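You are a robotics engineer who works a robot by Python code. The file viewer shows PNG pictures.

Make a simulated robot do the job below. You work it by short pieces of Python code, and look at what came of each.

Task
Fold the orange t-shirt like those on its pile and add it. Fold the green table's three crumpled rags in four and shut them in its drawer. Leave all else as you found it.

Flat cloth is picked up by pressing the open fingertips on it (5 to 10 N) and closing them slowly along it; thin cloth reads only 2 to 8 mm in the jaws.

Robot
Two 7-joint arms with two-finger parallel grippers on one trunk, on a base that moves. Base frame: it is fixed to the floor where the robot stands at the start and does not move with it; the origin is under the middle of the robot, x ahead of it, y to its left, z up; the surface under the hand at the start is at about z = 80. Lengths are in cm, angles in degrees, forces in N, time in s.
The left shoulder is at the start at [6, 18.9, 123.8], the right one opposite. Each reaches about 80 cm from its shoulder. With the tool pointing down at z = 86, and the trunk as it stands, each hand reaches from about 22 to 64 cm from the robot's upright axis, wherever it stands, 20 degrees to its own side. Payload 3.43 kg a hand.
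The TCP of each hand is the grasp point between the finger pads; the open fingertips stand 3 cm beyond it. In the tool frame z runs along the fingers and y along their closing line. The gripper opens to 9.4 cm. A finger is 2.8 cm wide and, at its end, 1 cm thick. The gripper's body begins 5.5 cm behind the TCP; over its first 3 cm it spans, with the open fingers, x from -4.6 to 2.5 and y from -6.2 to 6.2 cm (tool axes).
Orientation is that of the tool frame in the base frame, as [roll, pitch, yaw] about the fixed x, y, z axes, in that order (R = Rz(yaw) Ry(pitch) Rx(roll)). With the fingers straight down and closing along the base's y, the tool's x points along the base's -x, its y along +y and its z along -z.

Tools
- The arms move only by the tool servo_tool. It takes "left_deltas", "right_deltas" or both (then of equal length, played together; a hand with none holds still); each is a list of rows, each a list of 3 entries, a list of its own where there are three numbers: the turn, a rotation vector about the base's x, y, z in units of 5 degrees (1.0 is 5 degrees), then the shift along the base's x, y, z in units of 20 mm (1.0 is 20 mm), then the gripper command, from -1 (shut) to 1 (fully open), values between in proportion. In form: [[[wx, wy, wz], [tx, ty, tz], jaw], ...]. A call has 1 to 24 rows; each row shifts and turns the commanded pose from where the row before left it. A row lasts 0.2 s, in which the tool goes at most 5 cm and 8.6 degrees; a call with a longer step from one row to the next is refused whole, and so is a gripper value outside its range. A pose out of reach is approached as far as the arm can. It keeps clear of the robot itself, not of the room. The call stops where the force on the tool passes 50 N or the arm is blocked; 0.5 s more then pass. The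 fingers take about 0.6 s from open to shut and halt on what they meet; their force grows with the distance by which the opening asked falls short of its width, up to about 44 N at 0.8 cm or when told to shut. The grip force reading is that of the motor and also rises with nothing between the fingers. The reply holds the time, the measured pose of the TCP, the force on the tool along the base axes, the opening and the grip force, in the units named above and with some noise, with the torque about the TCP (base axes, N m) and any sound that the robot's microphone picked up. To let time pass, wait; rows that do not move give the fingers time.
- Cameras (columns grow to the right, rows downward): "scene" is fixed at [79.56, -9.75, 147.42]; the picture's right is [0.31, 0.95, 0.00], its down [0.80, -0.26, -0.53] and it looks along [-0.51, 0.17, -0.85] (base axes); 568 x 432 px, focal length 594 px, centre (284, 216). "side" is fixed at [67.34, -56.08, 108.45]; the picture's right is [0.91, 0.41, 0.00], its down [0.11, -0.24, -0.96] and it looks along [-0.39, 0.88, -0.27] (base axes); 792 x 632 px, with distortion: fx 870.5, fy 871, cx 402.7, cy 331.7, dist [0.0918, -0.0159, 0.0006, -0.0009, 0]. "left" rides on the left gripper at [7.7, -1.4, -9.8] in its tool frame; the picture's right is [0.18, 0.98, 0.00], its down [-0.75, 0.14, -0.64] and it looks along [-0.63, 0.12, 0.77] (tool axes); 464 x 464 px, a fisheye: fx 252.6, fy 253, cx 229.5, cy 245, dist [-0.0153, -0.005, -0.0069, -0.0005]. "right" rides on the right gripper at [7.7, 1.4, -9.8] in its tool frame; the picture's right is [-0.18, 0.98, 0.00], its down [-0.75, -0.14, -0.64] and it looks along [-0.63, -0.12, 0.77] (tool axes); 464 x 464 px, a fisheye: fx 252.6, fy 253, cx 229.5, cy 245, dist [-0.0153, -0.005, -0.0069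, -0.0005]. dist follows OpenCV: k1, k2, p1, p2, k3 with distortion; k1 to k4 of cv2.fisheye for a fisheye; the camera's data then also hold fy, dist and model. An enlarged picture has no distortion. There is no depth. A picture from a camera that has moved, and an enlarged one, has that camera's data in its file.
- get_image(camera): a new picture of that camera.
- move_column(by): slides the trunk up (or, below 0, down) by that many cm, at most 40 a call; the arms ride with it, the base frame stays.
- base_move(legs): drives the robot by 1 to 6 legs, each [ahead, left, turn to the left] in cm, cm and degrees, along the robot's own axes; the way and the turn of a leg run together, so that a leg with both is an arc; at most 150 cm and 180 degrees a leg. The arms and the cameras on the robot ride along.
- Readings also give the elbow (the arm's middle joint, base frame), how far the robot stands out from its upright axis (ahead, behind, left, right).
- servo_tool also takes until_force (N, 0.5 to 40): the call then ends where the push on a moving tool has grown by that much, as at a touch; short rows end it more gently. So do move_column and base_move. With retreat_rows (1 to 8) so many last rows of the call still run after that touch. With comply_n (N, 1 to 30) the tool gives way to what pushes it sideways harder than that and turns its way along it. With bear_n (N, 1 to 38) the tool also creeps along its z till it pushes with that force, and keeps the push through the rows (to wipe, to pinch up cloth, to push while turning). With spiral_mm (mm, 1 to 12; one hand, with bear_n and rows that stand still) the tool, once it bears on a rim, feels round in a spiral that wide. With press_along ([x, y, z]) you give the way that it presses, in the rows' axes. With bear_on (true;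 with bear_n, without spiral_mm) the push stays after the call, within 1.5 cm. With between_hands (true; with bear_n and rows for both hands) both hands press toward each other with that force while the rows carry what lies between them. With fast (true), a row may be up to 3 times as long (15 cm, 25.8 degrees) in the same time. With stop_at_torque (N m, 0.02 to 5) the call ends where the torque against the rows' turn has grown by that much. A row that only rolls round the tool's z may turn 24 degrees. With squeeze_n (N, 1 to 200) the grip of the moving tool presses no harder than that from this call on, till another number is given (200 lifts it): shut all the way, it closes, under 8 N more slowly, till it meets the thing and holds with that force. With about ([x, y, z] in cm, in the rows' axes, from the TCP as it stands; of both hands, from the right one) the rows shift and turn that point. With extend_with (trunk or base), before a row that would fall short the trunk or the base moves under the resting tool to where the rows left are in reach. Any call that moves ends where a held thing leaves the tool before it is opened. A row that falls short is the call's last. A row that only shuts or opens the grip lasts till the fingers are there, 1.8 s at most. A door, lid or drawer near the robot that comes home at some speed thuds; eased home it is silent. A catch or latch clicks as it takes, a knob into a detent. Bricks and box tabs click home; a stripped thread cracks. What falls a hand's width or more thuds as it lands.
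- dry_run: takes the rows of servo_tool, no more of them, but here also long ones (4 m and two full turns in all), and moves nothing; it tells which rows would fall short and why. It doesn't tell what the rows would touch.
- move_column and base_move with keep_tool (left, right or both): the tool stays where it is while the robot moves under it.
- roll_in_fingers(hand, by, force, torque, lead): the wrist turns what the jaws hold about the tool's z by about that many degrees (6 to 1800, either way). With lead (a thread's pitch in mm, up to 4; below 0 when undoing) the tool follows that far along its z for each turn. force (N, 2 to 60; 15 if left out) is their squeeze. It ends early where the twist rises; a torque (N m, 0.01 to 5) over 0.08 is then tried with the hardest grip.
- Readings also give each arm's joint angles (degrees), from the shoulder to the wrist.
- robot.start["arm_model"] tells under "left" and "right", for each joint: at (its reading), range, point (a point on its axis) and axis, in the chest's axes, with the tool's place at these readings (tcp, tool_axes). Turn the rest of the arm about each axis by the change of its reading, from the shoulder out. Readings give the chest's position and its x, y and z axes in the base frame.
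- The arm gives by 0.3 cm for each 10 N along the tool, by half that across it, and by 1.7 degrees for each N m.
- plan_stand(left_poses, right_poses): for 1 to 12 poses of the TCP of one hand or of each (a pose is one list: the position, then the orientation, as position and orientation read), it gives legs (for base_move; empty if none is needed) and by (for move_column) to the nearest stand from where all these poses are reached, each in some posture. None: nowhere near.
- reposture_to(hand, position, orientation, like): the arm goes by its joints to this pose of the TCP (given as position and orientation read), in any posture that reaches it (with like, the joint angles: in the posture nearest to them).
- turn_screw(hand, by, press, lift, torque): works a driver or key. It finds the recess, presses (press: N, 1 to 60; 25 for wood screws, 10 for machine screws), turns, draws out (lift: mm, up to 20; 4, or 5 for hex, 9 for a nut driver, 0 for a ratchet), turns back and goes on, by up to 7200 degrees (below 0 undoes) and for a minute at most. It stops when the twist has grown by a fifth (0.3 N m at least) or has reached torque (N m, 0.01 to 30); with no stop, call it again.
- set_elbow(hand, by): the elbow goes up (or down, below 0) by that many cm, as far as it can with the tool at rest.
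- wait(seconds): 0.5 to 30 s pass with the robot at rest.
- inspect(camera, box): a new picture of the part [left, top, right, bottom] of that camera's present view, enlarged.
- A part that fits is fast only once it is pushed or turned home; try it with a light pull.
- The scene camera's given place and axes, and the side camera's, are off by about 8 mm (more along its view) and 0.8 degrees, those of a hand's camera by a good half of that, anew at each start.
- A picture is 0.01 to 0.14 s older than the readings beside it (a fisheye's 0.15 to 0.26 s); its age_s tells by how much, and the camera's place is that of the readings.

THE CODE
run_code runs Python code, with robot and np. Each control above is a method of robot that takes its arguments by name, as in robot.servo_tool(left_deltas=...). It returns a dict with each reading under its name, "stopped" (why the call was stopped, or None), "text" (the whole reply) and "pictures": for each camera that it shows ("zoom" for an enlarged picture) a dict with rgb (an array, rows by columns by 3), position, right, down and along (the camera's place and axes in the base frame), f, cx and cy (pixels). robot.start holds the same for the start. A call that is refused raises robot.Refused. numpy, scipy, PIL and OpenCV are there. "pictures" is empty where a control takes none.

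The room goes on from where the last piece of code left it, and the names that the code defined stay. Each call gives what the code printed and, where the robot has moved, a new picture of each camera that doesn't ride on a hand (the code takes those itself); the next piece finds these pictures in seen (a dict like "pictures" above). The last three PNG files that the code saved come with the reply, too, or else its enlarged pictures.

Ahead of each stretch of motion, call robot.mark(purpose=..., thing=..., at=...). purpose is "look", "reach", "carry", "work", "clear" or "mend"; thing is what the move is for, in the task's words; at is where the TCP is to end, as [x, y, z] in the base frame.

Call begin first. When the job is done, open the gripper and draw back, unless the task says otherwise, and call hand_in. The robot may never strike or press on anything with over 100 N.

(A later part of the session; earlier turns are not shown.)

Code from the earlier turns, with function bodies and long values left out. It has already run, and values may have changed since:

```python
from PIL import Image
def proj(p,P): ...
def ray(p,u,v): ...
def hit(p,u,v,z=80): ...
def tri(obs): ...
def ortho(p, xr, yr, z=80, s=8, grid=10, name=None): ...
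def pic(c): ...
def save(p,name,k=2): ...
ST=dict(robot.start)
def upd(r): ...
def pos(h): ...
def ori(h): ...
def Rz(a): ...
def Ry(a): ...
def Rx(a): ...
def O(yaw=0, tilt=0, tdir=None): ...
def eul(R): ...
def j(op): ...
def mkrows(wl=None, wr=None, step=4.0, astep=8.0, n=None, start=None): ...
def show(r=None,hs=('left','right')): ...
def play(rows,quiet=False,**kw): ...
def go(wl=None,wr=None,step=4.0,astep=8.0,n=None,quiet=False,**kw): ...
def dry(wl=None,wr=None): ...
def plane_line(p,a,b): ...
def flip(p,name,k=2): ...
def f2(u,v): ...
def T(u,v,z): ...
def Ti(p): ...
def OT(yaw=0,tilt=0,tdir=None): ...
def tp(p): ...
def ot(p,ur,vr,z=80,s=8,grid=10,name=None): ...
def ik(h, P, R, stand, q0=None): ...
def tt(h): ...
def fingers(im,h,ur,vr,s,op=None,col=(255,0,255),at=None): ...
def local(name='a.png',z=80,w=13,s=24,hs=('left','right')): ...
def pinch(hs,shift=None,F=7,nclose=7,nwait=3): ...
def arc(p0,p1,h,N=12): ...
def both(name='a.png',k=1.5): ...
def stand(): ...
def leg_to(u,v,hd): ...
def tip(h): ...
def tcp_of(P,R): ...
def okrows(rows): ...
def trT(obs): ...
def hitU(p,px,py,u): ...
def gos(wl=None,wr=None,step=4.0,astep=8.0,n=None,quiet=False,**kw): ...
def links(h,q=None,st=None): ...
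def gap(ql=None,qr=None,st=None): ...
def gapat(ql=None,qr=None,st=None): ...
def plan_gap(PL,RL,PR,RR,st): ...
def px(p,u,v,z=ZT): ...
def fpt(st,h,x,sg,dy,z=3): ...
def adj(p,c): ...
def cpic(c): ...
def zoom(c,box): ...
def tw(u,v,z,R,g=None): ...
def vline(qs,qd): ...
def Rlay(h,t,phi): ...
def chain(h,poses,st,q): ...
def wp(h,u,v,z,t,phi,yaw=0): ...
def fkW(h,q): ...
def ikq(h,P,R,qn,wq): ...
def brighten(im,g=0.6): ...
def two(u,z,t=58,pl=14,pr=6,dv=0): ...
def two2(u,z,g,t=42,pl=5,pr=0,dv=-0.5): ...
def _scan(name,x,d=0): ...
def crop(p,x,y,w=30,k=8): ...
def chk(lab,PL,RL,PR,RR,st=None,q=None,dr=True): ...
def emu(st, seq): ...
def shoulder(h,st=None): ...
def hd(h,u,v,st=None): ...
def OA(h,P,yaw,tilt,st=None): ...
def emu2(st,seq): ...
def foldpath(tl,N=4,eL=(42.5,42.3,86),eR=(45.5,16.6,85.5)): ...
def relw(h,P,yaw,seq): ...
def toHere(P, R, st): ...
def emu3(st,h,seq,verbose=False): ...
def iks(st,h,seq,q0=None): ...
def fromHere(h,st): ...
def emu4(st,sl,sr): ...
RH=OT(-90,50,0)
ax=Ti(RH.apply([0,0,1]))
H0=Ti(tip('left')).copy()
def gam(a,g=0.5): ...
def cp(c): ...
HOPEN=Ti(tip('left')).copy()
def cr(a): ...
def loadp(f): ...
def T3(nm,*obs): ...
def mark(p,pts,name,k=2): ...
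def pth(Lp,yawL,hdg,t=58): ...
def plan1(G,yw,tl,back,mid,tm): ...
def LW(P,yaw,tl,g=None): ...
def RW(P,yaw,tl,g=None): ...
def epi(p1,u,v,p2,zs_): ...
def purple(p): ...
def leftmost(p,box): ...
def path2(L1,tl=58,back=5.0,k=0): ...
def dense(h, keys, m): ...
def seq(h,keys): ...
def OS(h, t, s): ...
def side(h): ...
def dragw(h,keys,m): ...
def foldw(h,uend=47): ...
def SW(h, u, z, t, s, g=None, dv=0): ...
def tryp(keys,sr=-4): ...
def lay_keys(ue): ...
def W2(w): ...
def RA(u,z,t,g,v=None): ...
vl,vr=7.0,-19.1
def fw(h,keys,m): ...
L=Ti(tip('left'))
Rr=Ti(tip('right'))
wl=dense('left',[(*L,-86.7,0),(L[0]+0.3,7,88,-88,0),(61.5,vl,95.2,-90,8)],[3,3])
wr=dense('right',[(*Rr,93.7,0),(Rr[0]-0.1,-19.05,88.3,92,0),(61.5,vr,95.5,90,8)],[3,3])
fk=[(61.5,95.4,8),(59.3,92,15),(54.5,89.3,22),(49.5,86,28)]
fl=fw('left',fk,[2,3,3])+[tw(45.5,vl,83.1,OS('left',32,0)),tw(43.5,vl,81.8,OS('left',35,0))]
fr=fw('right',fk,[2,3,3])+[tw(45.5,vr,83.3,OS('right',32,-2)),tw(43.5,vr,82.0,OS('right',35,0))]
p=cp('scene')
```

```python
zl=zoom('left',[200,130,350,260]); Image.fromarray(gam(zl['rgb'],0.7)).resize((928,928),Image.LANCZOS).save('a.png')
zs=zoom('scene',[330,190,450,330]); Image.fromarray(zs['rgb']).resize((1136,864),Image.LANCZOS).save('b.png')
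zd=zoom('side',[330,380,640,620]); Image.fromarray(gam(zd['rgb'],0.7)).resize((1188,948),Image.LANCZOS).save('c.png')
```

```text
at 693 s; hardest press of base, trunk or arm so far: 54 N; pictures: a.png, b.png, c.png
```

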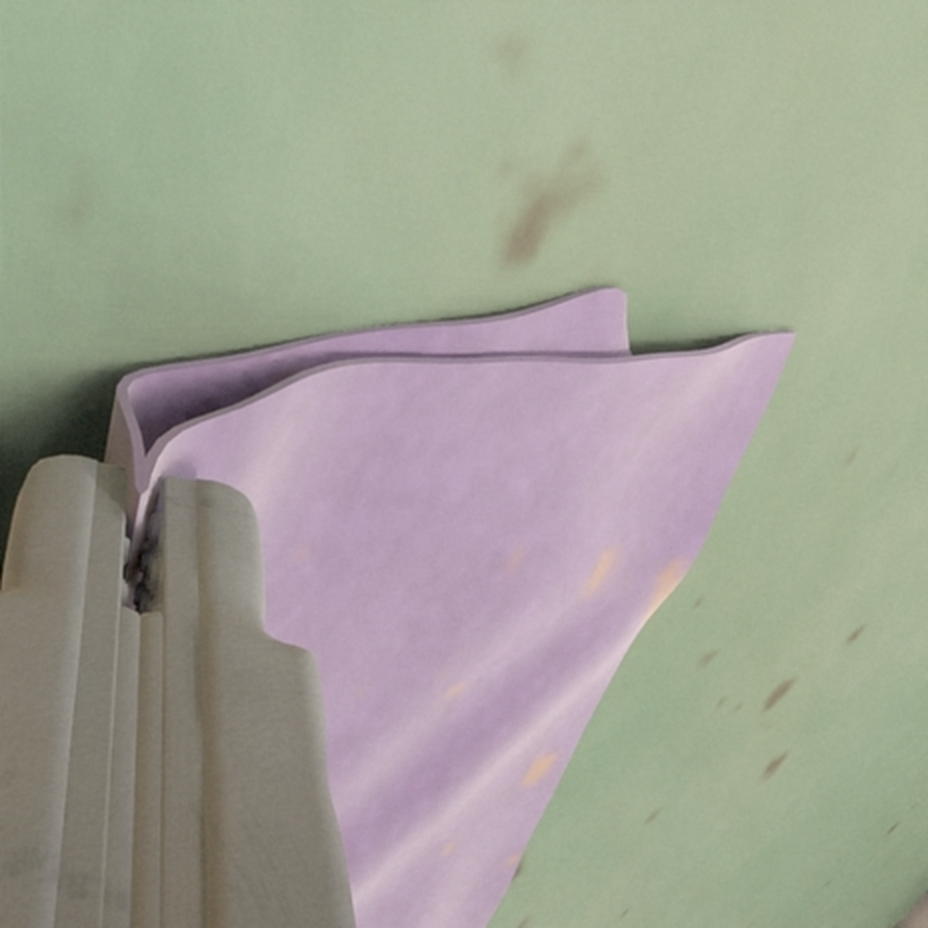

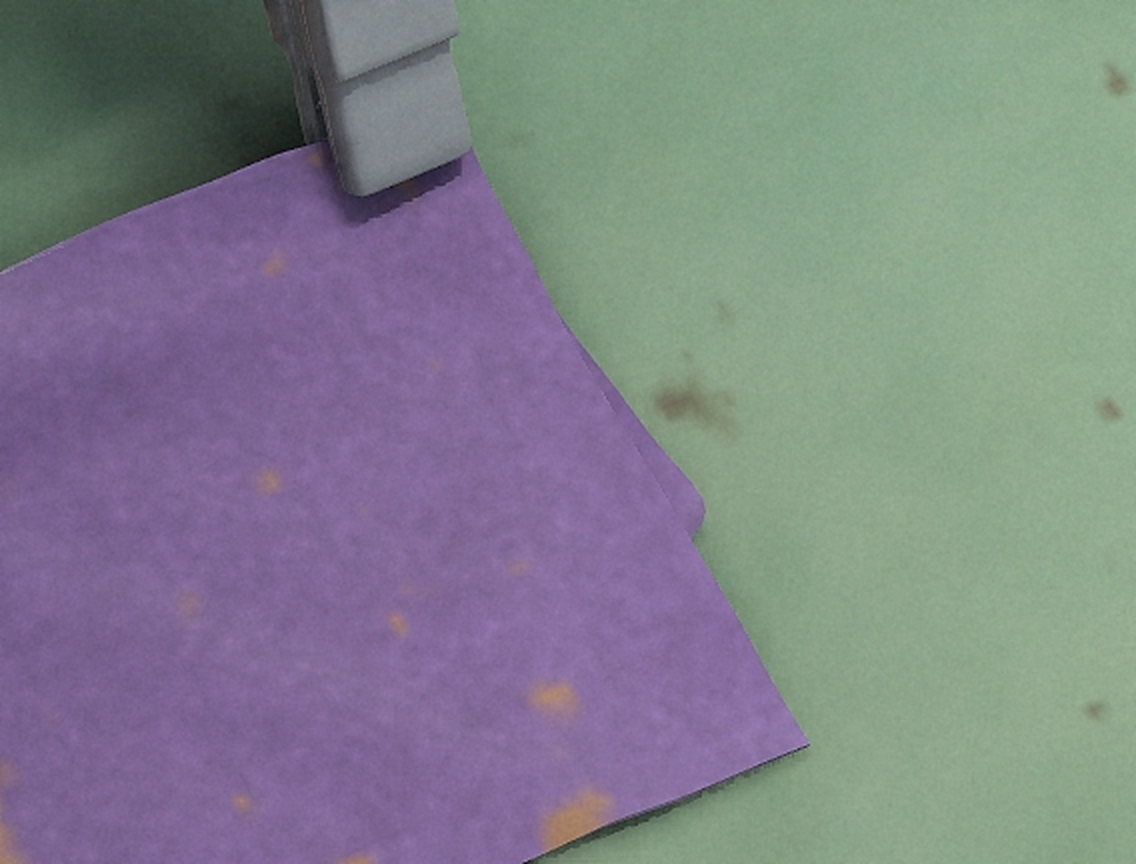

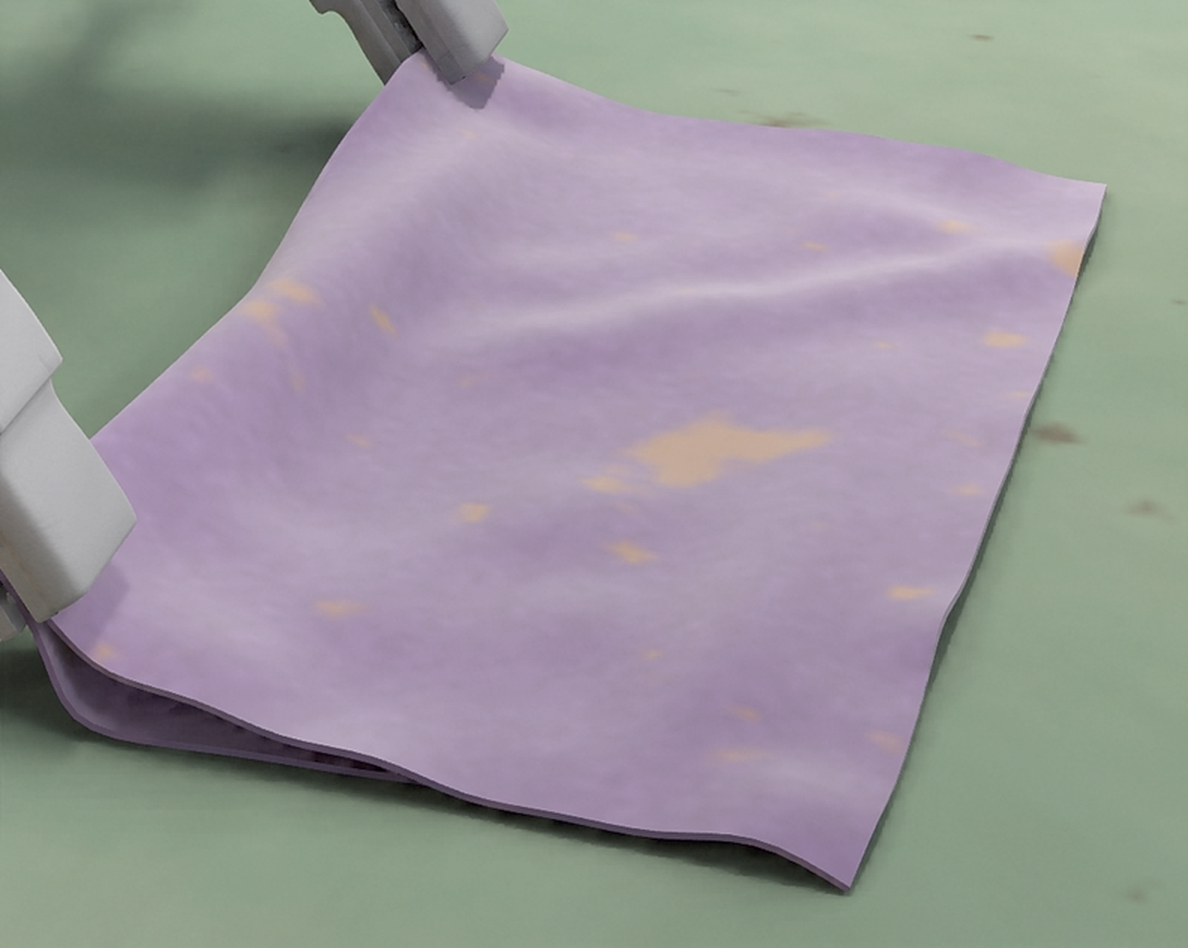

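```python
for cz in (126,122):
    st=np.array([-5,-2,60,cz])
    sq=[((37.5,-6,88),OT(0)),((37.5,-6,80.6),OT(0)),((39,-5,90),OT(0)),((42,0,97),OT(10)),((38,22,97),OT(50)),((17,43,97),OT(90))]
    print(cz,iks(st,'right',sq,[-50,50,30,100,0,0,0]))
print(leg_to(-5,-7.65,0.9))
```

```text
Traceback (most recent call last):
  File "code288", line 4, in <module>
    print(cz,iks(st,'right',sq,[-50,50,30,100,0,0,0]))
             ~~~^^^^^^^^^^^^^^^^^^^^^^^^^^^^^^^^^^^^^
  File "code159", line 15, in iks
    e,q=ik(h,tcp_of(T(*P),R),R,st,q); out.append((e,q.tolist()))
        ~~^^^^^^^^^^^^^^^^^^^^^^^^^^
  File "code14", line 16, in ik
    s=least_squares(res,np.clip(m['at'] if q0 is None else q0,lo+3,hi-3),bounds=(lo+2,hi-2),x_scale=30,max_nfev=60)
  File "code14", line 15, in res
    p,Rm=fk(h,q); return np.r_[p-Pl,20*Rot.from_matrix(Rm@Rl.T).as_rotvec()]
         ~~^^^^^
TypeError: 'list' object is not callable
at 693 s; hardest press of base, trunk or arm so far: 54 N; pictures: none, as the robot has not moved
```

```python
import linecache
src=''.join(linecache.getlines('code14')); i=src.index('def fk'); k=src.index('def ik'); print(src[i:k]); exec(src[i:k])
print(ik('right',pos('right'),ori('right'),stand(),ST['right_joint angles']),ST['right_joint angles'])
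for cz in (126,122):
    st=np.array([-5,-2,60,cz])
    sq=[((37.5,-6,88),OT(0)),((37.5,-6,80.6),OT(0)),((39,-5,90),OT(0)),((42,0,97),OT(10)),((38,22,97),OT(50)),((17,43,97),OT(90))]
    print(cz,iks(st,'right',sq,[-50,50,30,100,0,0,0]))
print(leg_to(-5,-7.65,0.9))
```

```text
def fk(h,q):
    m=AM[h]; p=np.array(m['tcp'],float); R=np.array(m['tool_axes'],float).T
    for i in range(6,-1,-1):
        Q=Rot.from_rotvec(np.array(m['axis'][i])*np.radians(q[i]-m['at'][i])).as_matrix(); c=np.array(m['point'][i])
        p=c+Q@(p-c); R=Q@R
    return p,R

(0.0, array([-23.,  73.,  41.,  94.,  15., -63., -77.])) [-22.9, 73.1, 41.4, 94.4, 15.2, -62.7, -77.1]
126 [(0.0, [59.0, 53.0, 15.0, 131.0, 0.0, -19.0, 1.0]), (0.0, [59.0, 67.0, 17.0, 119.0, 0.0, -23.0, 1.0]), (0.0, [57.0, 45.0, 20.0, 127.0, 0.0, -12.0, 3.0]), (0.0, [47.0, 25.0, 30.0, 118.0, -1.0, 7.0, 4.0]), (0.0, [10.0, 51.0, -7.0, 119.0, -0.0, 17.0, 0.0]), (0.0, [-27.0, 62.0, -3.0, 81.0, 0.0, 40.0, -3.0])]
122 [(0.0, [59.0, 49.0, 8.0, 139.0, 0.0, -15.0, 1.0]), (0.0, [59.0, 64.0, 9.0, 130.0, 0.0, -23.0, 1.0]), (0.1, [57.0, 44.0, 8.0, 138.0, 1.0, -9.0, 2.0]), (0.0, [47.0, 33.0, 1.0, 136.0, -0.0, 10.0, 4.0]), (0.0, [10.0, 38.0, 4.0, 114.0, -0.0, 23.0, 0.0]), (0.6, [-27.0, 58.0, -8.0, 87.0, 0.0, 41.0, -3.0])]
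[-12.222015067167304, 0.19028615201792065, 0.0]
at 693 s; hardest press of base, trunk or arm so far: 54 N; pictures: none, as the robot has not moved
```

```python
robot.mark(purpose='work',thing='purple rag',at=np.round(pos('right')+T(-12,0,0),1).tolist())
r=upd(robot.base_move(legs=[[-12,0.2,0]])); show(r); print(stand(),Ti(tip('left')),Ti(tip('right')))
p=cp('scene'); ot(p,(20,60),(-30,16),z=80.5,s=20,grid=5,name='a.png')
zl=zoom('left',[200,130,350,260]); Image.fromarray(gam(zl['rgb'],0.7)).resize((928,928),Image.LANCZOS).save('b.png')
```

```text
left [28.2 10.8 84.4] [145.   0.  97.] F [-1.4, -0.4, -0.6] op 0.22 g 44.0
right [ 31.6 -15.2  84.5] [-145.    0.  -83.] F [0.1, 0.1, 0.2] op 0.22 g 44.0
stopped: None | t 694.4 base [-4.32, -8.7, 8.5] chest z 131.67
[ -5.41861967  -8.06169714   1.         131.67      ] [31.07359724  7.01779807 81.9455658 ] [ 31.06072801 -19.17956939  82.02160215]
at 694 s; hardest press of base, trunk or arm so far: 54 N; pictures: scene, side, a.png, b.png
```

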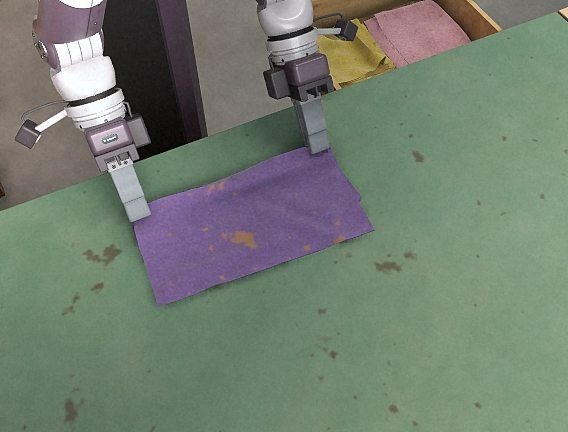

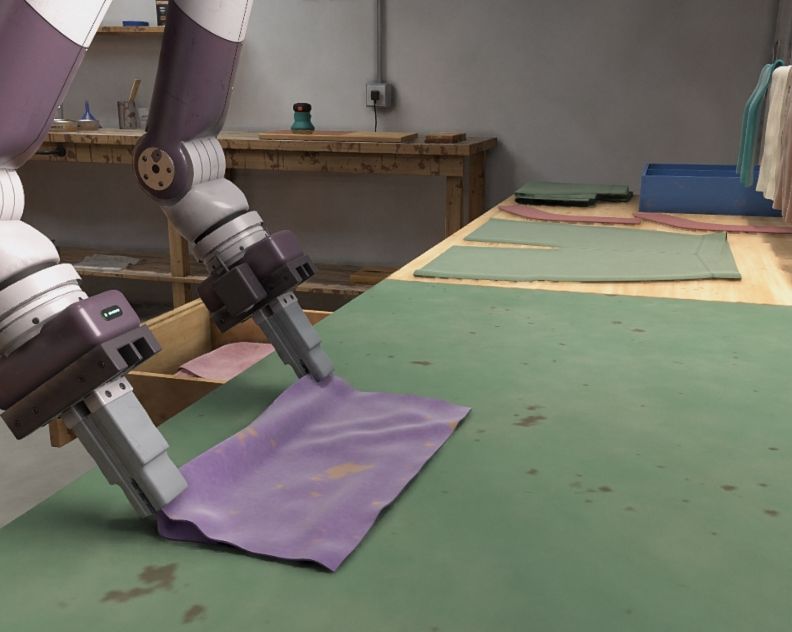

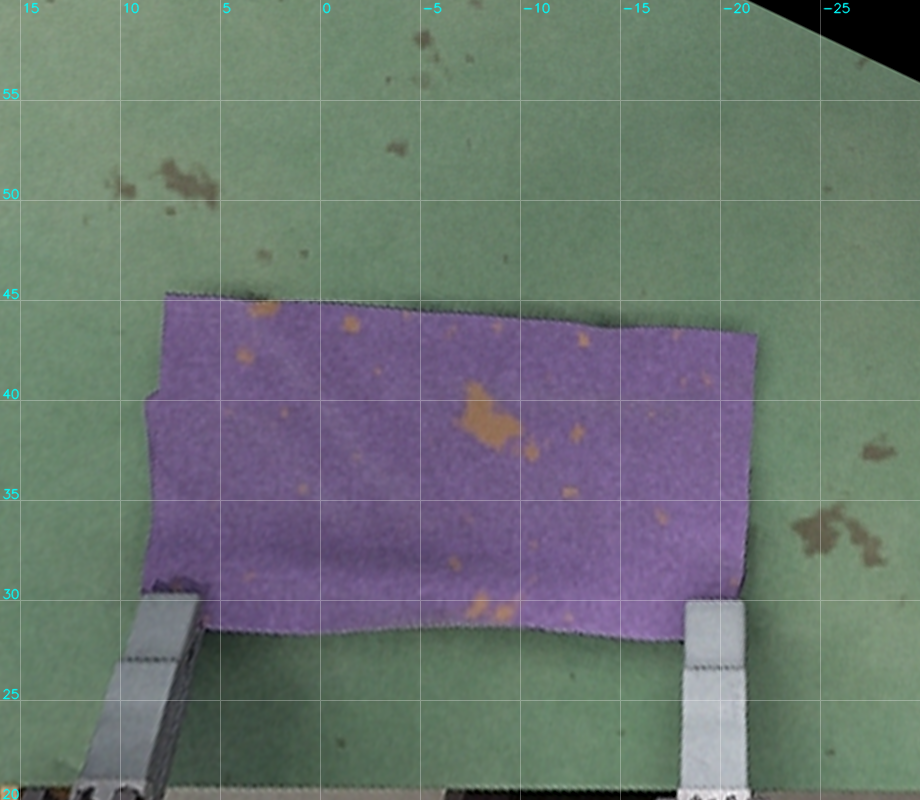

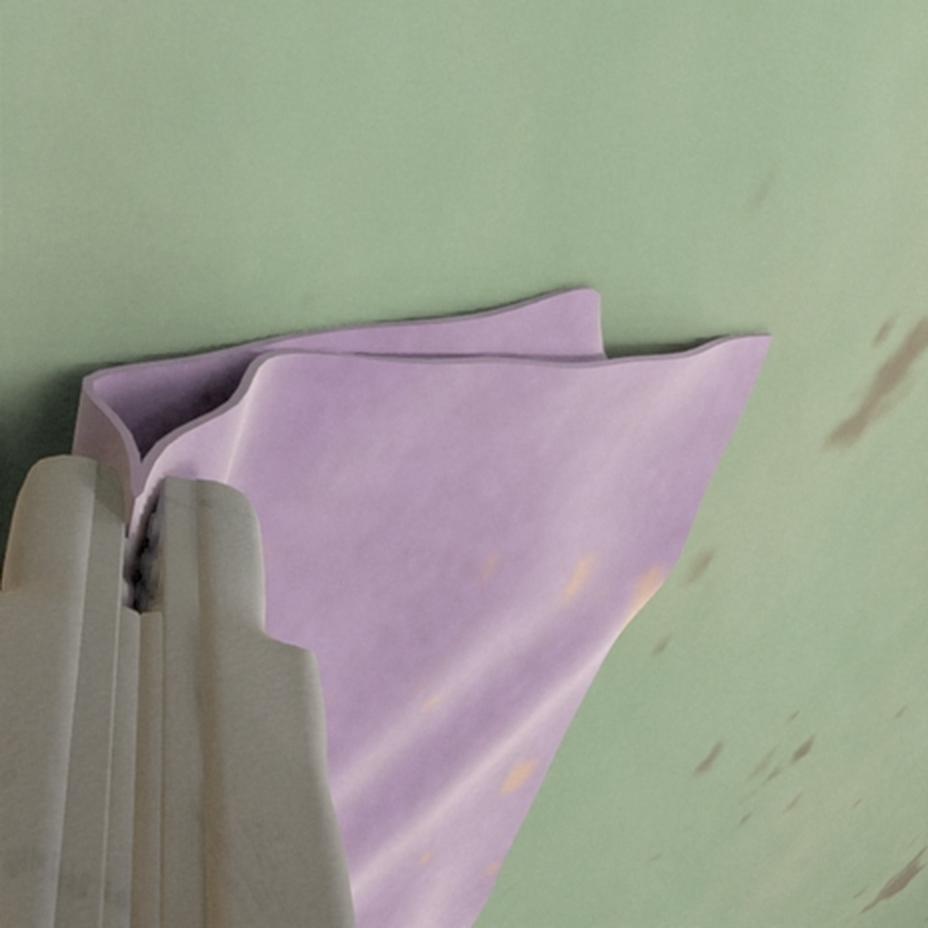

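```python
zd=zoom('side',[300,360,480,500]); Image.fromarray(gam(zd['rgb'],0.7)).resize((1188,948),Image.LANCZOS).save('a.png')
zs=zoom('scene',[250,140,390,270]); a=zs['rgb'].astype(float); a=np.clip((a-40)*1.9,0,255).astype(np.uint8); Image.fromarray(a).resize((1136,864),Image.LANCZOS).save('b.png')
zl=zoom('left',[270,150,330,200]); Image.fromarray(gam(zl['rgb'],0.7)).resize((928,928),Image.LANCZOS).save('c.png')
```

```text
at 694 s; hardest press of base, trunk or arm so far: 54 N; pictures: a.png, b.png, c.png
```

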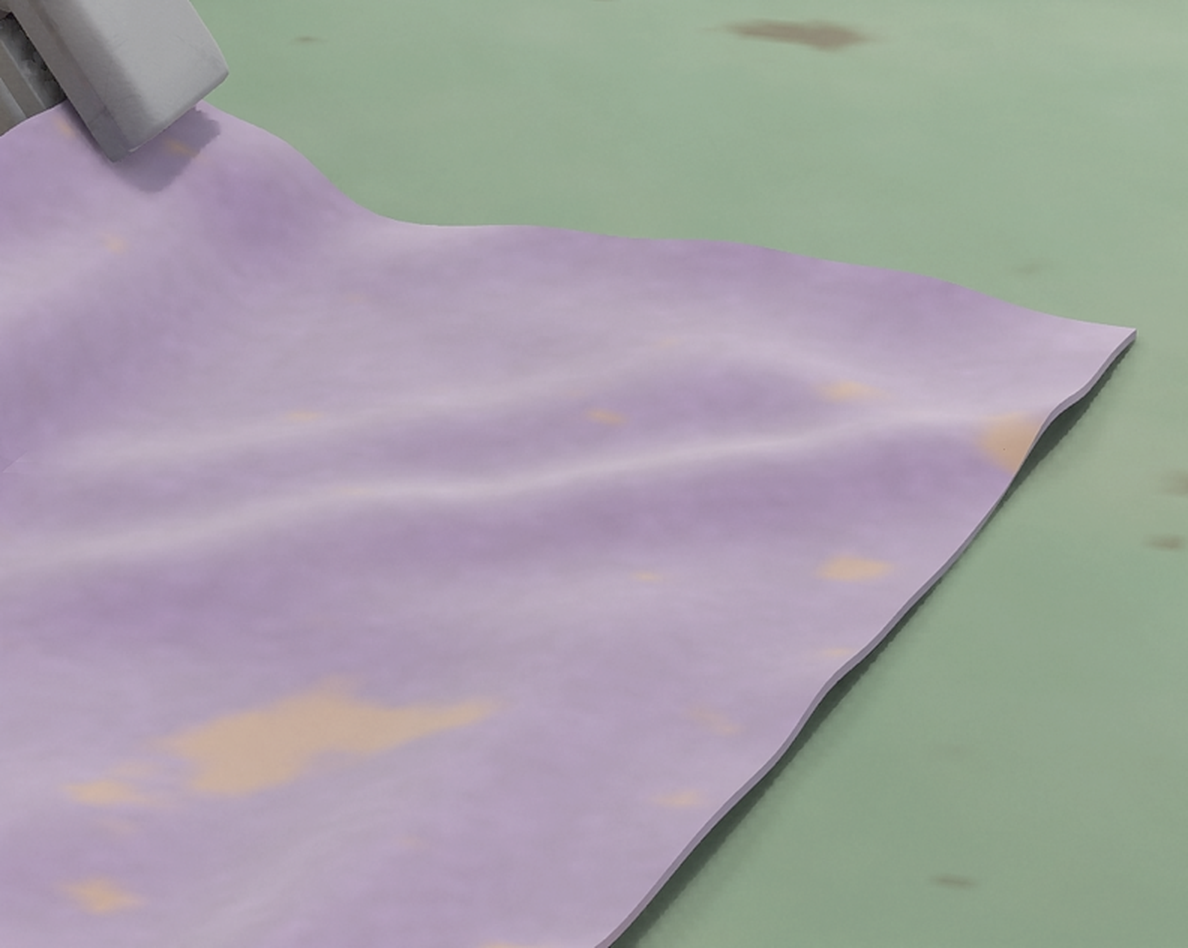

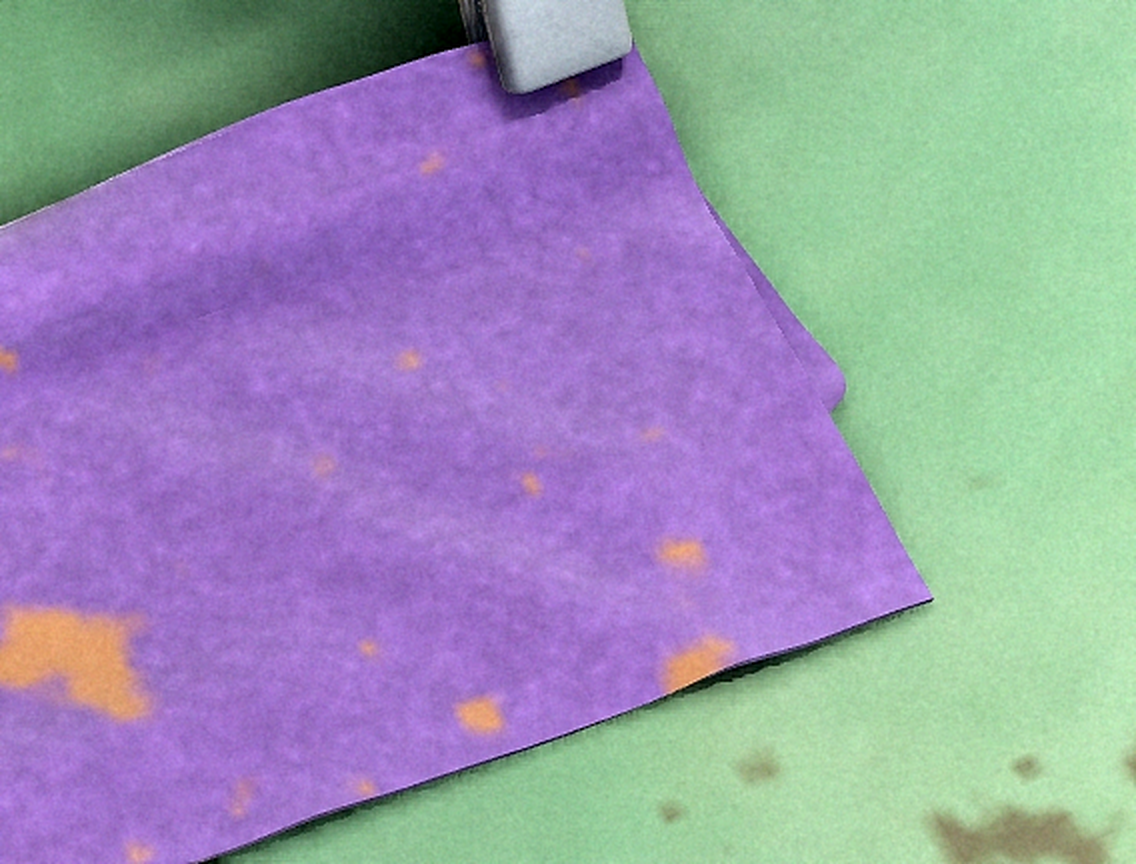

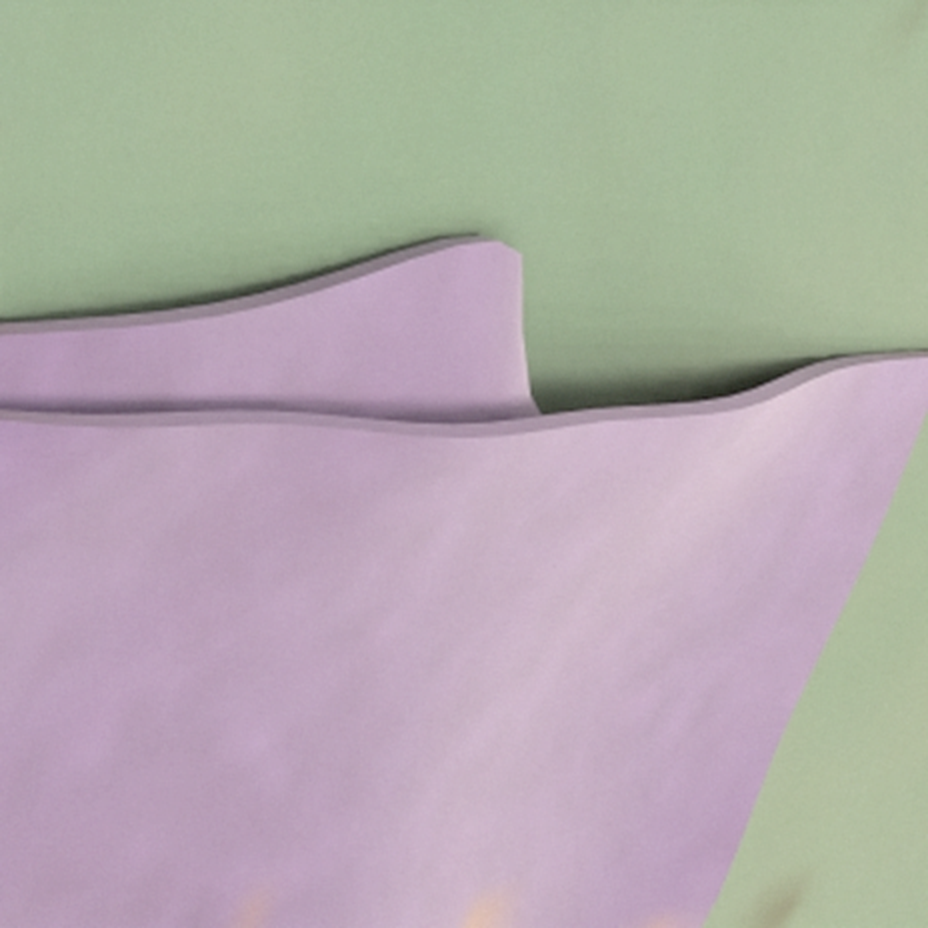

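```python
print(np.round(Ti(ax),2),np.round(Ti(HOPEN),1),np.round(HOPEN,1),np.round(H0,1),RH.as_euler('xyz',degrees=True).round())
sd=np.array([-5,-2,60,115.])
HO=np.array([-10.4,35.35,70.2]); a_=Ti(RH.apply([0,0,1]))
sq=[(HO-a_*14,RH),(HO-a_*6,RH),(HO,RH),(HO+[14,0,0],RH),(HO+[28.3,0,0],RH)]
for q0 in ([0,60,40,80,70,-50,-90],[0,60,40,80,-70,-50,-90],[0,60,40,80,-100,45,0],[0,60,40,80,100,45,0]):
    print(q0); 
    for x in iks(sd,'left',sq,q0): print('   ',x)
```

```text
[ 0.76 -0.1  -0.64] [-5.7 36.4 70.2] [-10.4  35.3  70.2] [17.9 35.4 70.3] [130.   0.  98.]
[0, 60, 40, 80, 70, -50, -90]
    (0.0, [72.0, 49.0, 43.0, 89.0, -132.0, -49.0, -91.0])
    (0.1, [63.0, 58.0, 46.0, 85.0, -116.0, -46.0, -100.0])
    (0.0, [54.0, 65.0, 47.0, 81.0, -102.0, -46.0, -107.0])
    (0.0, [20.0, 67.0, 45.0, 86.0, -67.0, -55.0, -111.0])
    (0.0, [-9.0, 69.0, 39.0, 78.0, -48.0, -54.0, -96.0])
[0, 60, 40, 80, -70, -50, -90]
    (0.0, [72.0, 83.0, -22.0, 127.0, -126.0, -45.0, -99.0])
    (0.1, [63.0, 88.0, -11.0, 120.0, -108.0, -43.0, -111.0])
    (0.2, [54.0, 92.0, -4.0, 113.0, -95.0, -45.0, -118.0])
    (0.6, [20.0, 87.0, 7.0, 109.0, -65.0, -57.0, -116.0])
    (0.2, [-8.0, 84.0, 9.0, 99.0, -46.0, -58.0, -100.0])
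[0, 60, 40, 80, -100, 45, 0]
    (0.0, [72.0, 39.0, 62.0, 74.0, -135.0, -54.0, -85.0])
    (0.0, [63.0, 49.0, 62.0, 72.0, -120.0, -48.0, -94.0])
    (0.1, [54.0, 58.0, 61.0, 69.0, -107.0, -47.0, -100.0])
    (0.1, [20.0, 59.0, 60.0, 73.0, -71.0, -53.0, -105.0])
    (0.0, [-9.0, 50.0, 90.0, 27.0, -62.0, -43.0, -75.0])
[0, 60, 40, 80, 100, 45, 0]
    (1.7, [72.0, 53.0, 33.0, 101.0, 56.0, 42.0, 80.0])
    (0.0, [63.0, 68.0, 26.0, 99.0, 69.0, 44.0, 73.0])
    (0.1, [54.0, 74.0, 30.0, 93.0, 81.0, 45.0, 68.0])
    (0.0, [20.0, 50.0, 80.0, 55.0, 104.0, 51.0, 84.0])
    (0.0, [-9.0, 56.0, 70.0, 51.0, 126.0, 48.0, 94.0])
at 694 s; hardest press of base, trunk or arm so far: 54 N; pictures: none, as the robot has not moved
```

```python
L=Ti(tip('left')); Rr=Ti(tip('right'))
sd=np.array([-5,-2,60,115.]); Pp,Rp=toHere(HO-a_*10+[0,0,0.5],RH,sd); print(Pp)
wl=[tw(L[0]-0.2,L[1],L[2]+0.35,OS('left',34,0),j(2.4)),tw(L[0]-0.8,L[1],83.7,OS('left',30,0),j(2.4)),tw(30,8,88.3,OS('left',30,0),j(2.6)),
    tw(28,13,91,OT(-105,35,-15),j(3)),tw(24.5,18.5,93,OT(-127,43,-37)),tw(*Pp,Rp)]
wr=[tw(Rr[0]-0.2,Rr[1],Rr[2]+0.35,OS('right',34,0),j(2.4)),tw(Rr[0]-0.8,Rr[1],83.8,OA('right',Rr,90,28),j(2.4)),RW((31,-18.5,88.5),88,12,j(3)),
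    RW((33.5,-14,90),62,0,j(4.5)),RW((36,-9,89),28,0,j(6)),RW((37,-6.4,87),-1,0,j(6.4))]
rows=mkrows(wl,wr,3,8,n=[3,1,1,1,1,1]); print(len(rows['left']),okrows(rows))
```

```text
[19.86995285 22.36996085 93.7978761 ]
21 True
at 694 s; hardest press of base, trunk or arm so far: 54 N; pictures: scene, side
```

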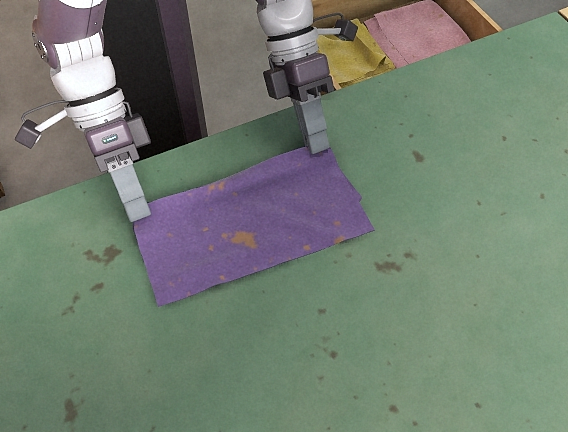

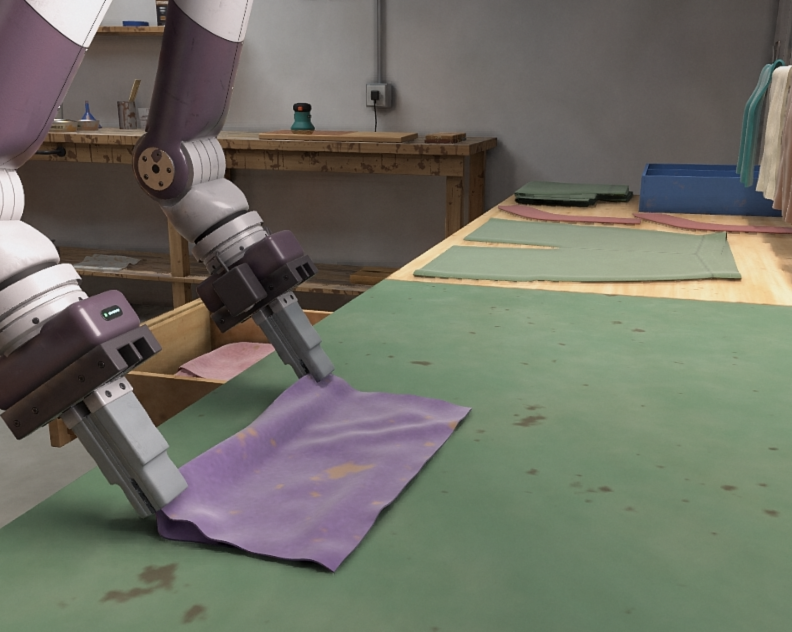

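```python
robot.mark(purpose='clear',thing='purple rag',at=np.round(wr[2][0],1).tolist())
gos(wl[:3],wr[:3],step=3,astep=8,n=[3,2,2])
p=cp('scene'); ot(p,(20,60),(-30,16),z=80.6,s=20,grid=5,name='a.png'); both('c.png')
```

```text
left [27.4 11.7 90.8] [150.   0.  97.] F [-1.3, 0.0, -0.1] op 2.44 g 0.2
right [ 32.7 -14.5  91.4] [-169.    4.  -84.] F [-0.3, 0.3, 0.1] op 2.81 g 0.1
stopped: None | t 696.4 base [-4.31, -8.7, 8.5] chest z 131.66
at 696 s; hardest press of base, trunk or arm so far: 54 N; pictures: scene, side, a.png, c.png
```

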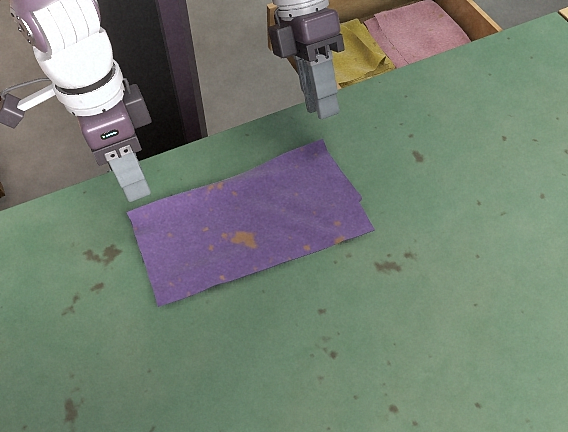

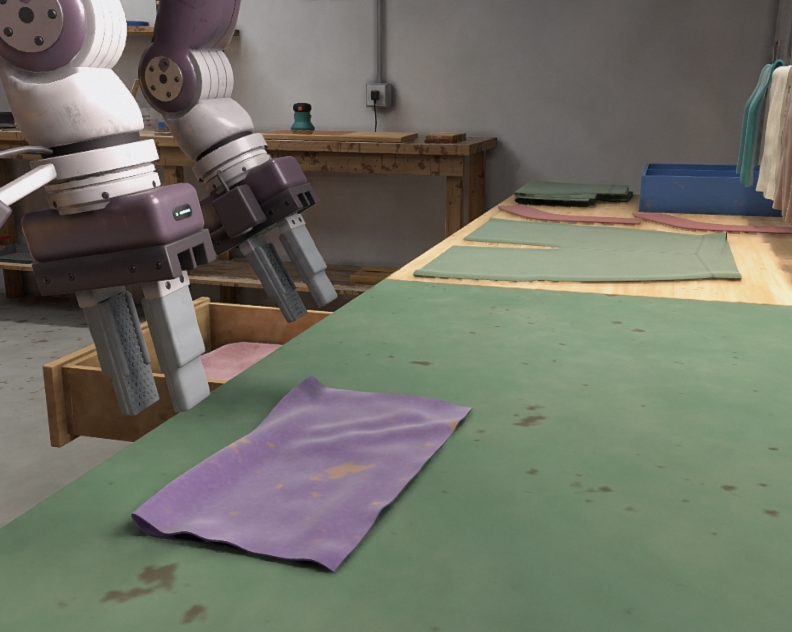

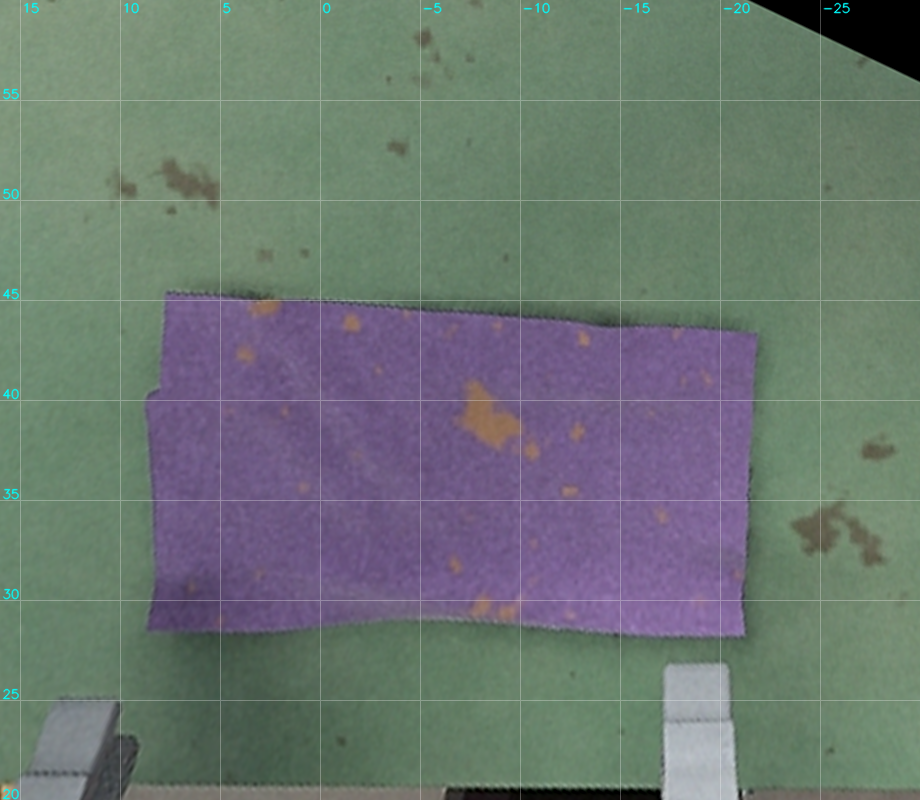

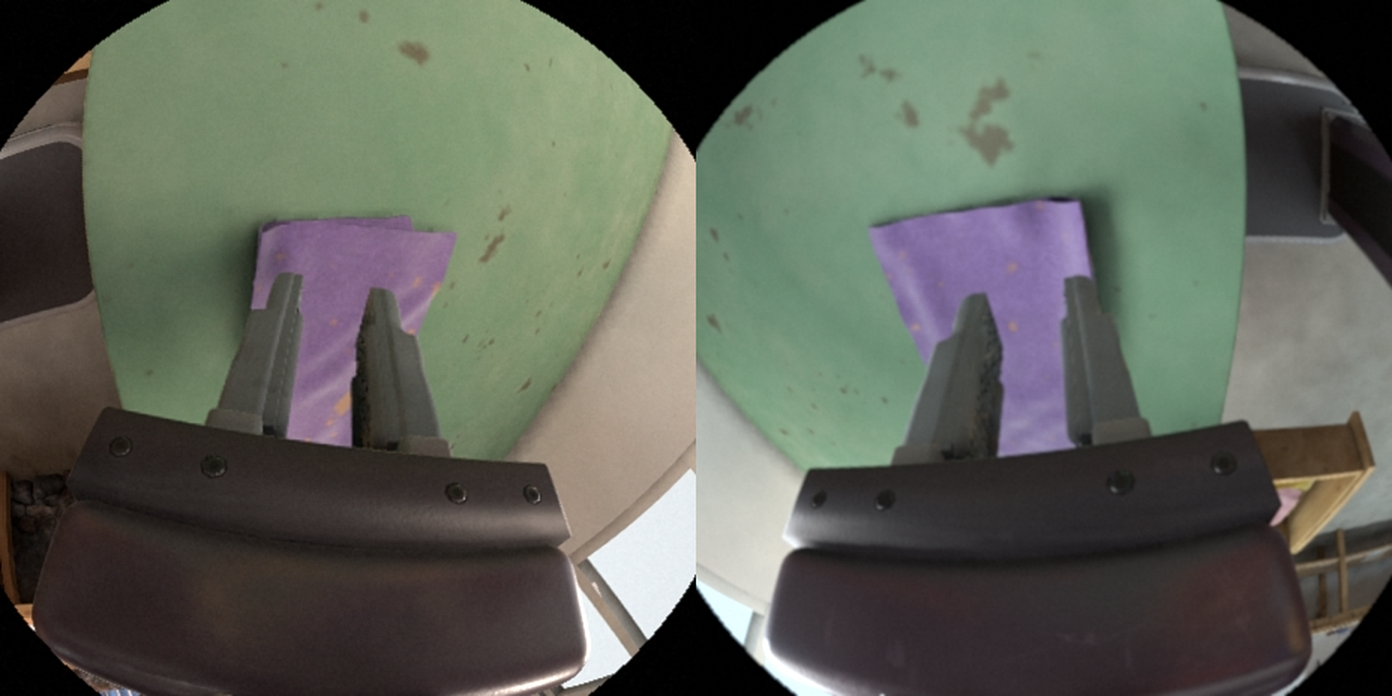

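```python
wr2=[RW((33.5,-14,90),62,0,j(4.5)),RW((36,-9,88),26,0,j(6.5)),RW((36.65,-6.65,84),-1.5,0,j(7.0))]
robot.mark(purpose='reach',thing='purple rag',at=np.round(tcp_of(T(36.65,-6.65,81),OT(0)),1).tolist())
gos(wl[3:],wr2,step=3,astep=8)
gos(None,[RW((36.65,-6.65,81.1),-1.5,0)],step=1.2)
print(ST['left_joint angles'],ST['right_joint angles'],gap())
local('b.png',z=80.6,w=18,s=24,hs=('right',)); p=cp('scene'); ot(p,(20,60),(-30,16),z=80.6,s=20,grid=5,name='a.png')
```

```text
left [15.3 26.6 95.7] [130.   0.  39.] F [-1.5, 0.4, -0.7] op 3.03 g 0.1
right [37.2 -1.7 87. ] [-180.    0. -174.] F [-0.2, -0.1, -0.1] op 6.85 g 0.0
stopped: None | t 699.8 base [-4.31, -8.7, 8.5] chest z 131.66
right [37.2 -1.8 84. ] [-180.    0. -174.] F [-0.2, 0.1, 0.0] op 6.85 g 0.2
stopped: None | t 700.9 base [-4.31, -8.7, 8.5] chest z 131.66
[68.3, 51.2, 45.6, 89.3, -123.4, -46.3, -96.9] [-28.1, 89.8, -7.9, 87.1, 0.2, 10.8, 29.7] 33.3
at 701 s; hardest press of base, trunk or arm so far: 54 N; pictures: scene, side, b.png, a.png
```

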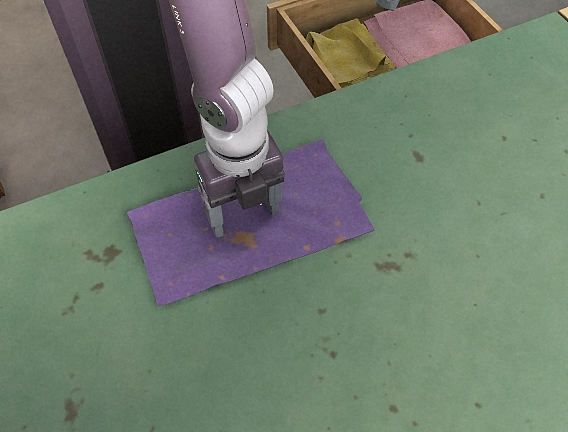

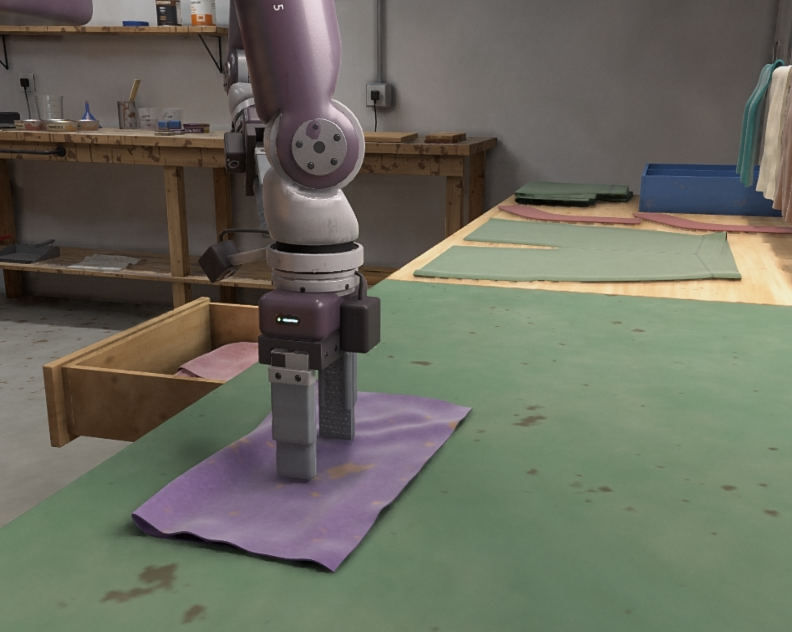

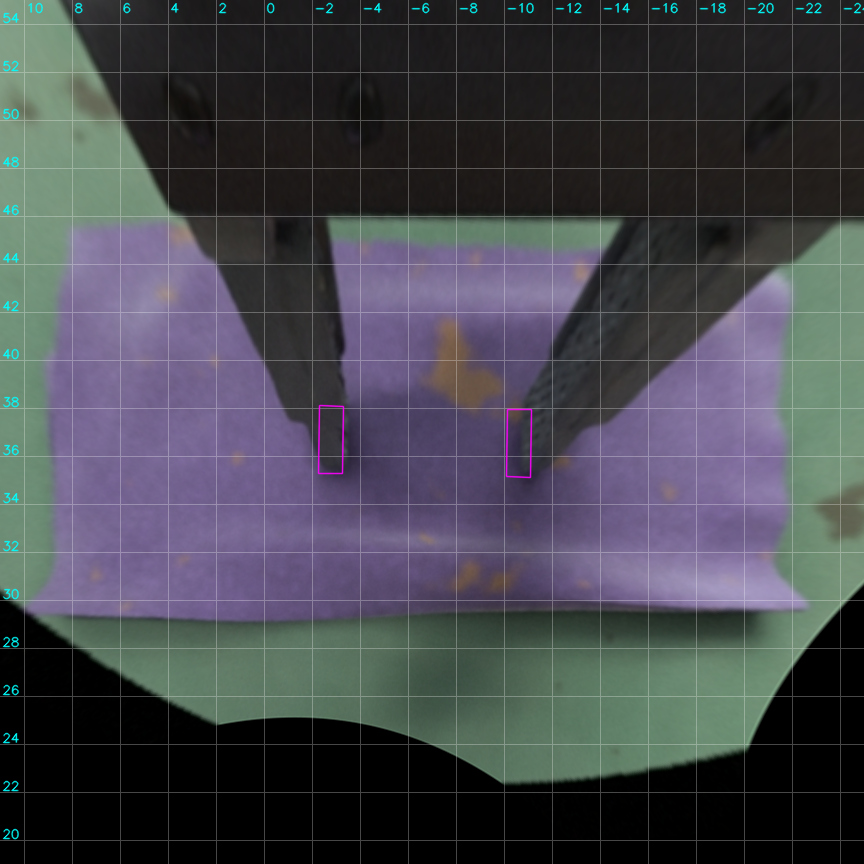

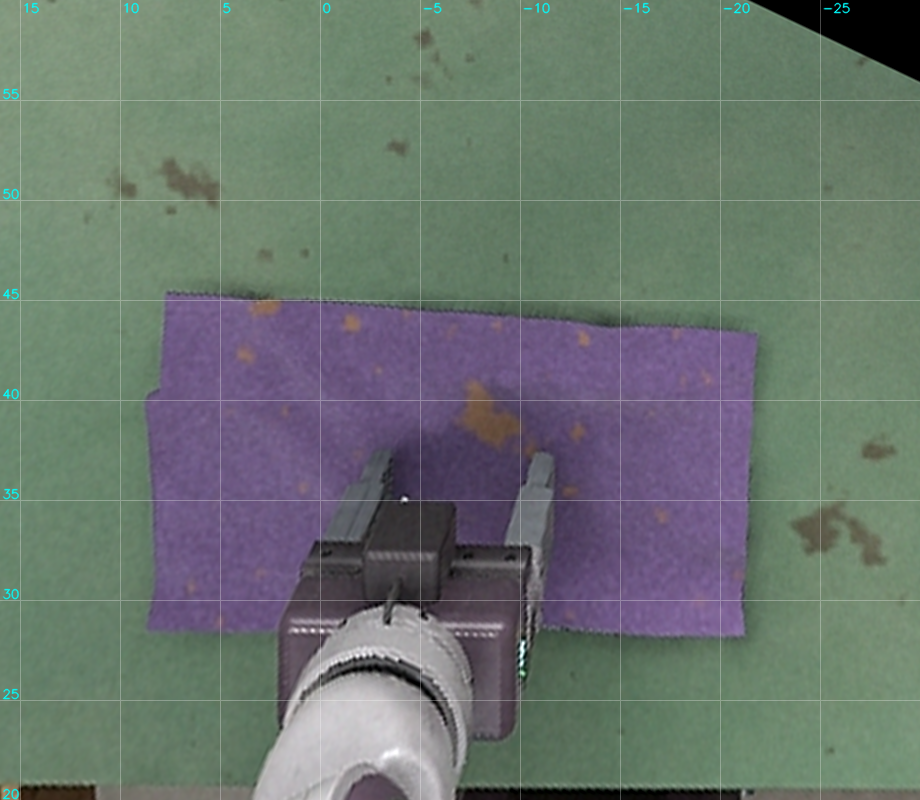

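```python
gos(None,[RW((36.9,-6.05,81.0),-1.5,0)],quiet=True)
robot.mark(purpose='work',thing='purple rag',at=np.round(pos('right'),1).tolist())
pinch(('right',),F=8,nclose=9,nwait=3)
print(Ti(tip('right')))
zd=zoom('side',[160,360,460,560]); Image.fromarray(gam(zd['rgb'],0.7)).resize((1188,948),Image.LANCZOS).save('a.png')
zr=zoom('right',[130,110,310,260]); Image.fromarray(gam(zr['rgb'],0.7)).resize((928,928),Image.LANCZOS).save('b.png')
```

```text
right [37.4 -1.2 83.6] [ 180.    0. -174.] F [-0.1, 0.6, 7.8] op 0.59 g 44.4
stopped: None | t 706.9 base [-4.31, -8.7, 8.5] chest z 131.67
[36.92488846 -6.09608783 80.63000914]
at 708 s; hardest press of base, trunk or arm so far: 54 N; pictures: scene, side, a.png, b.png
```

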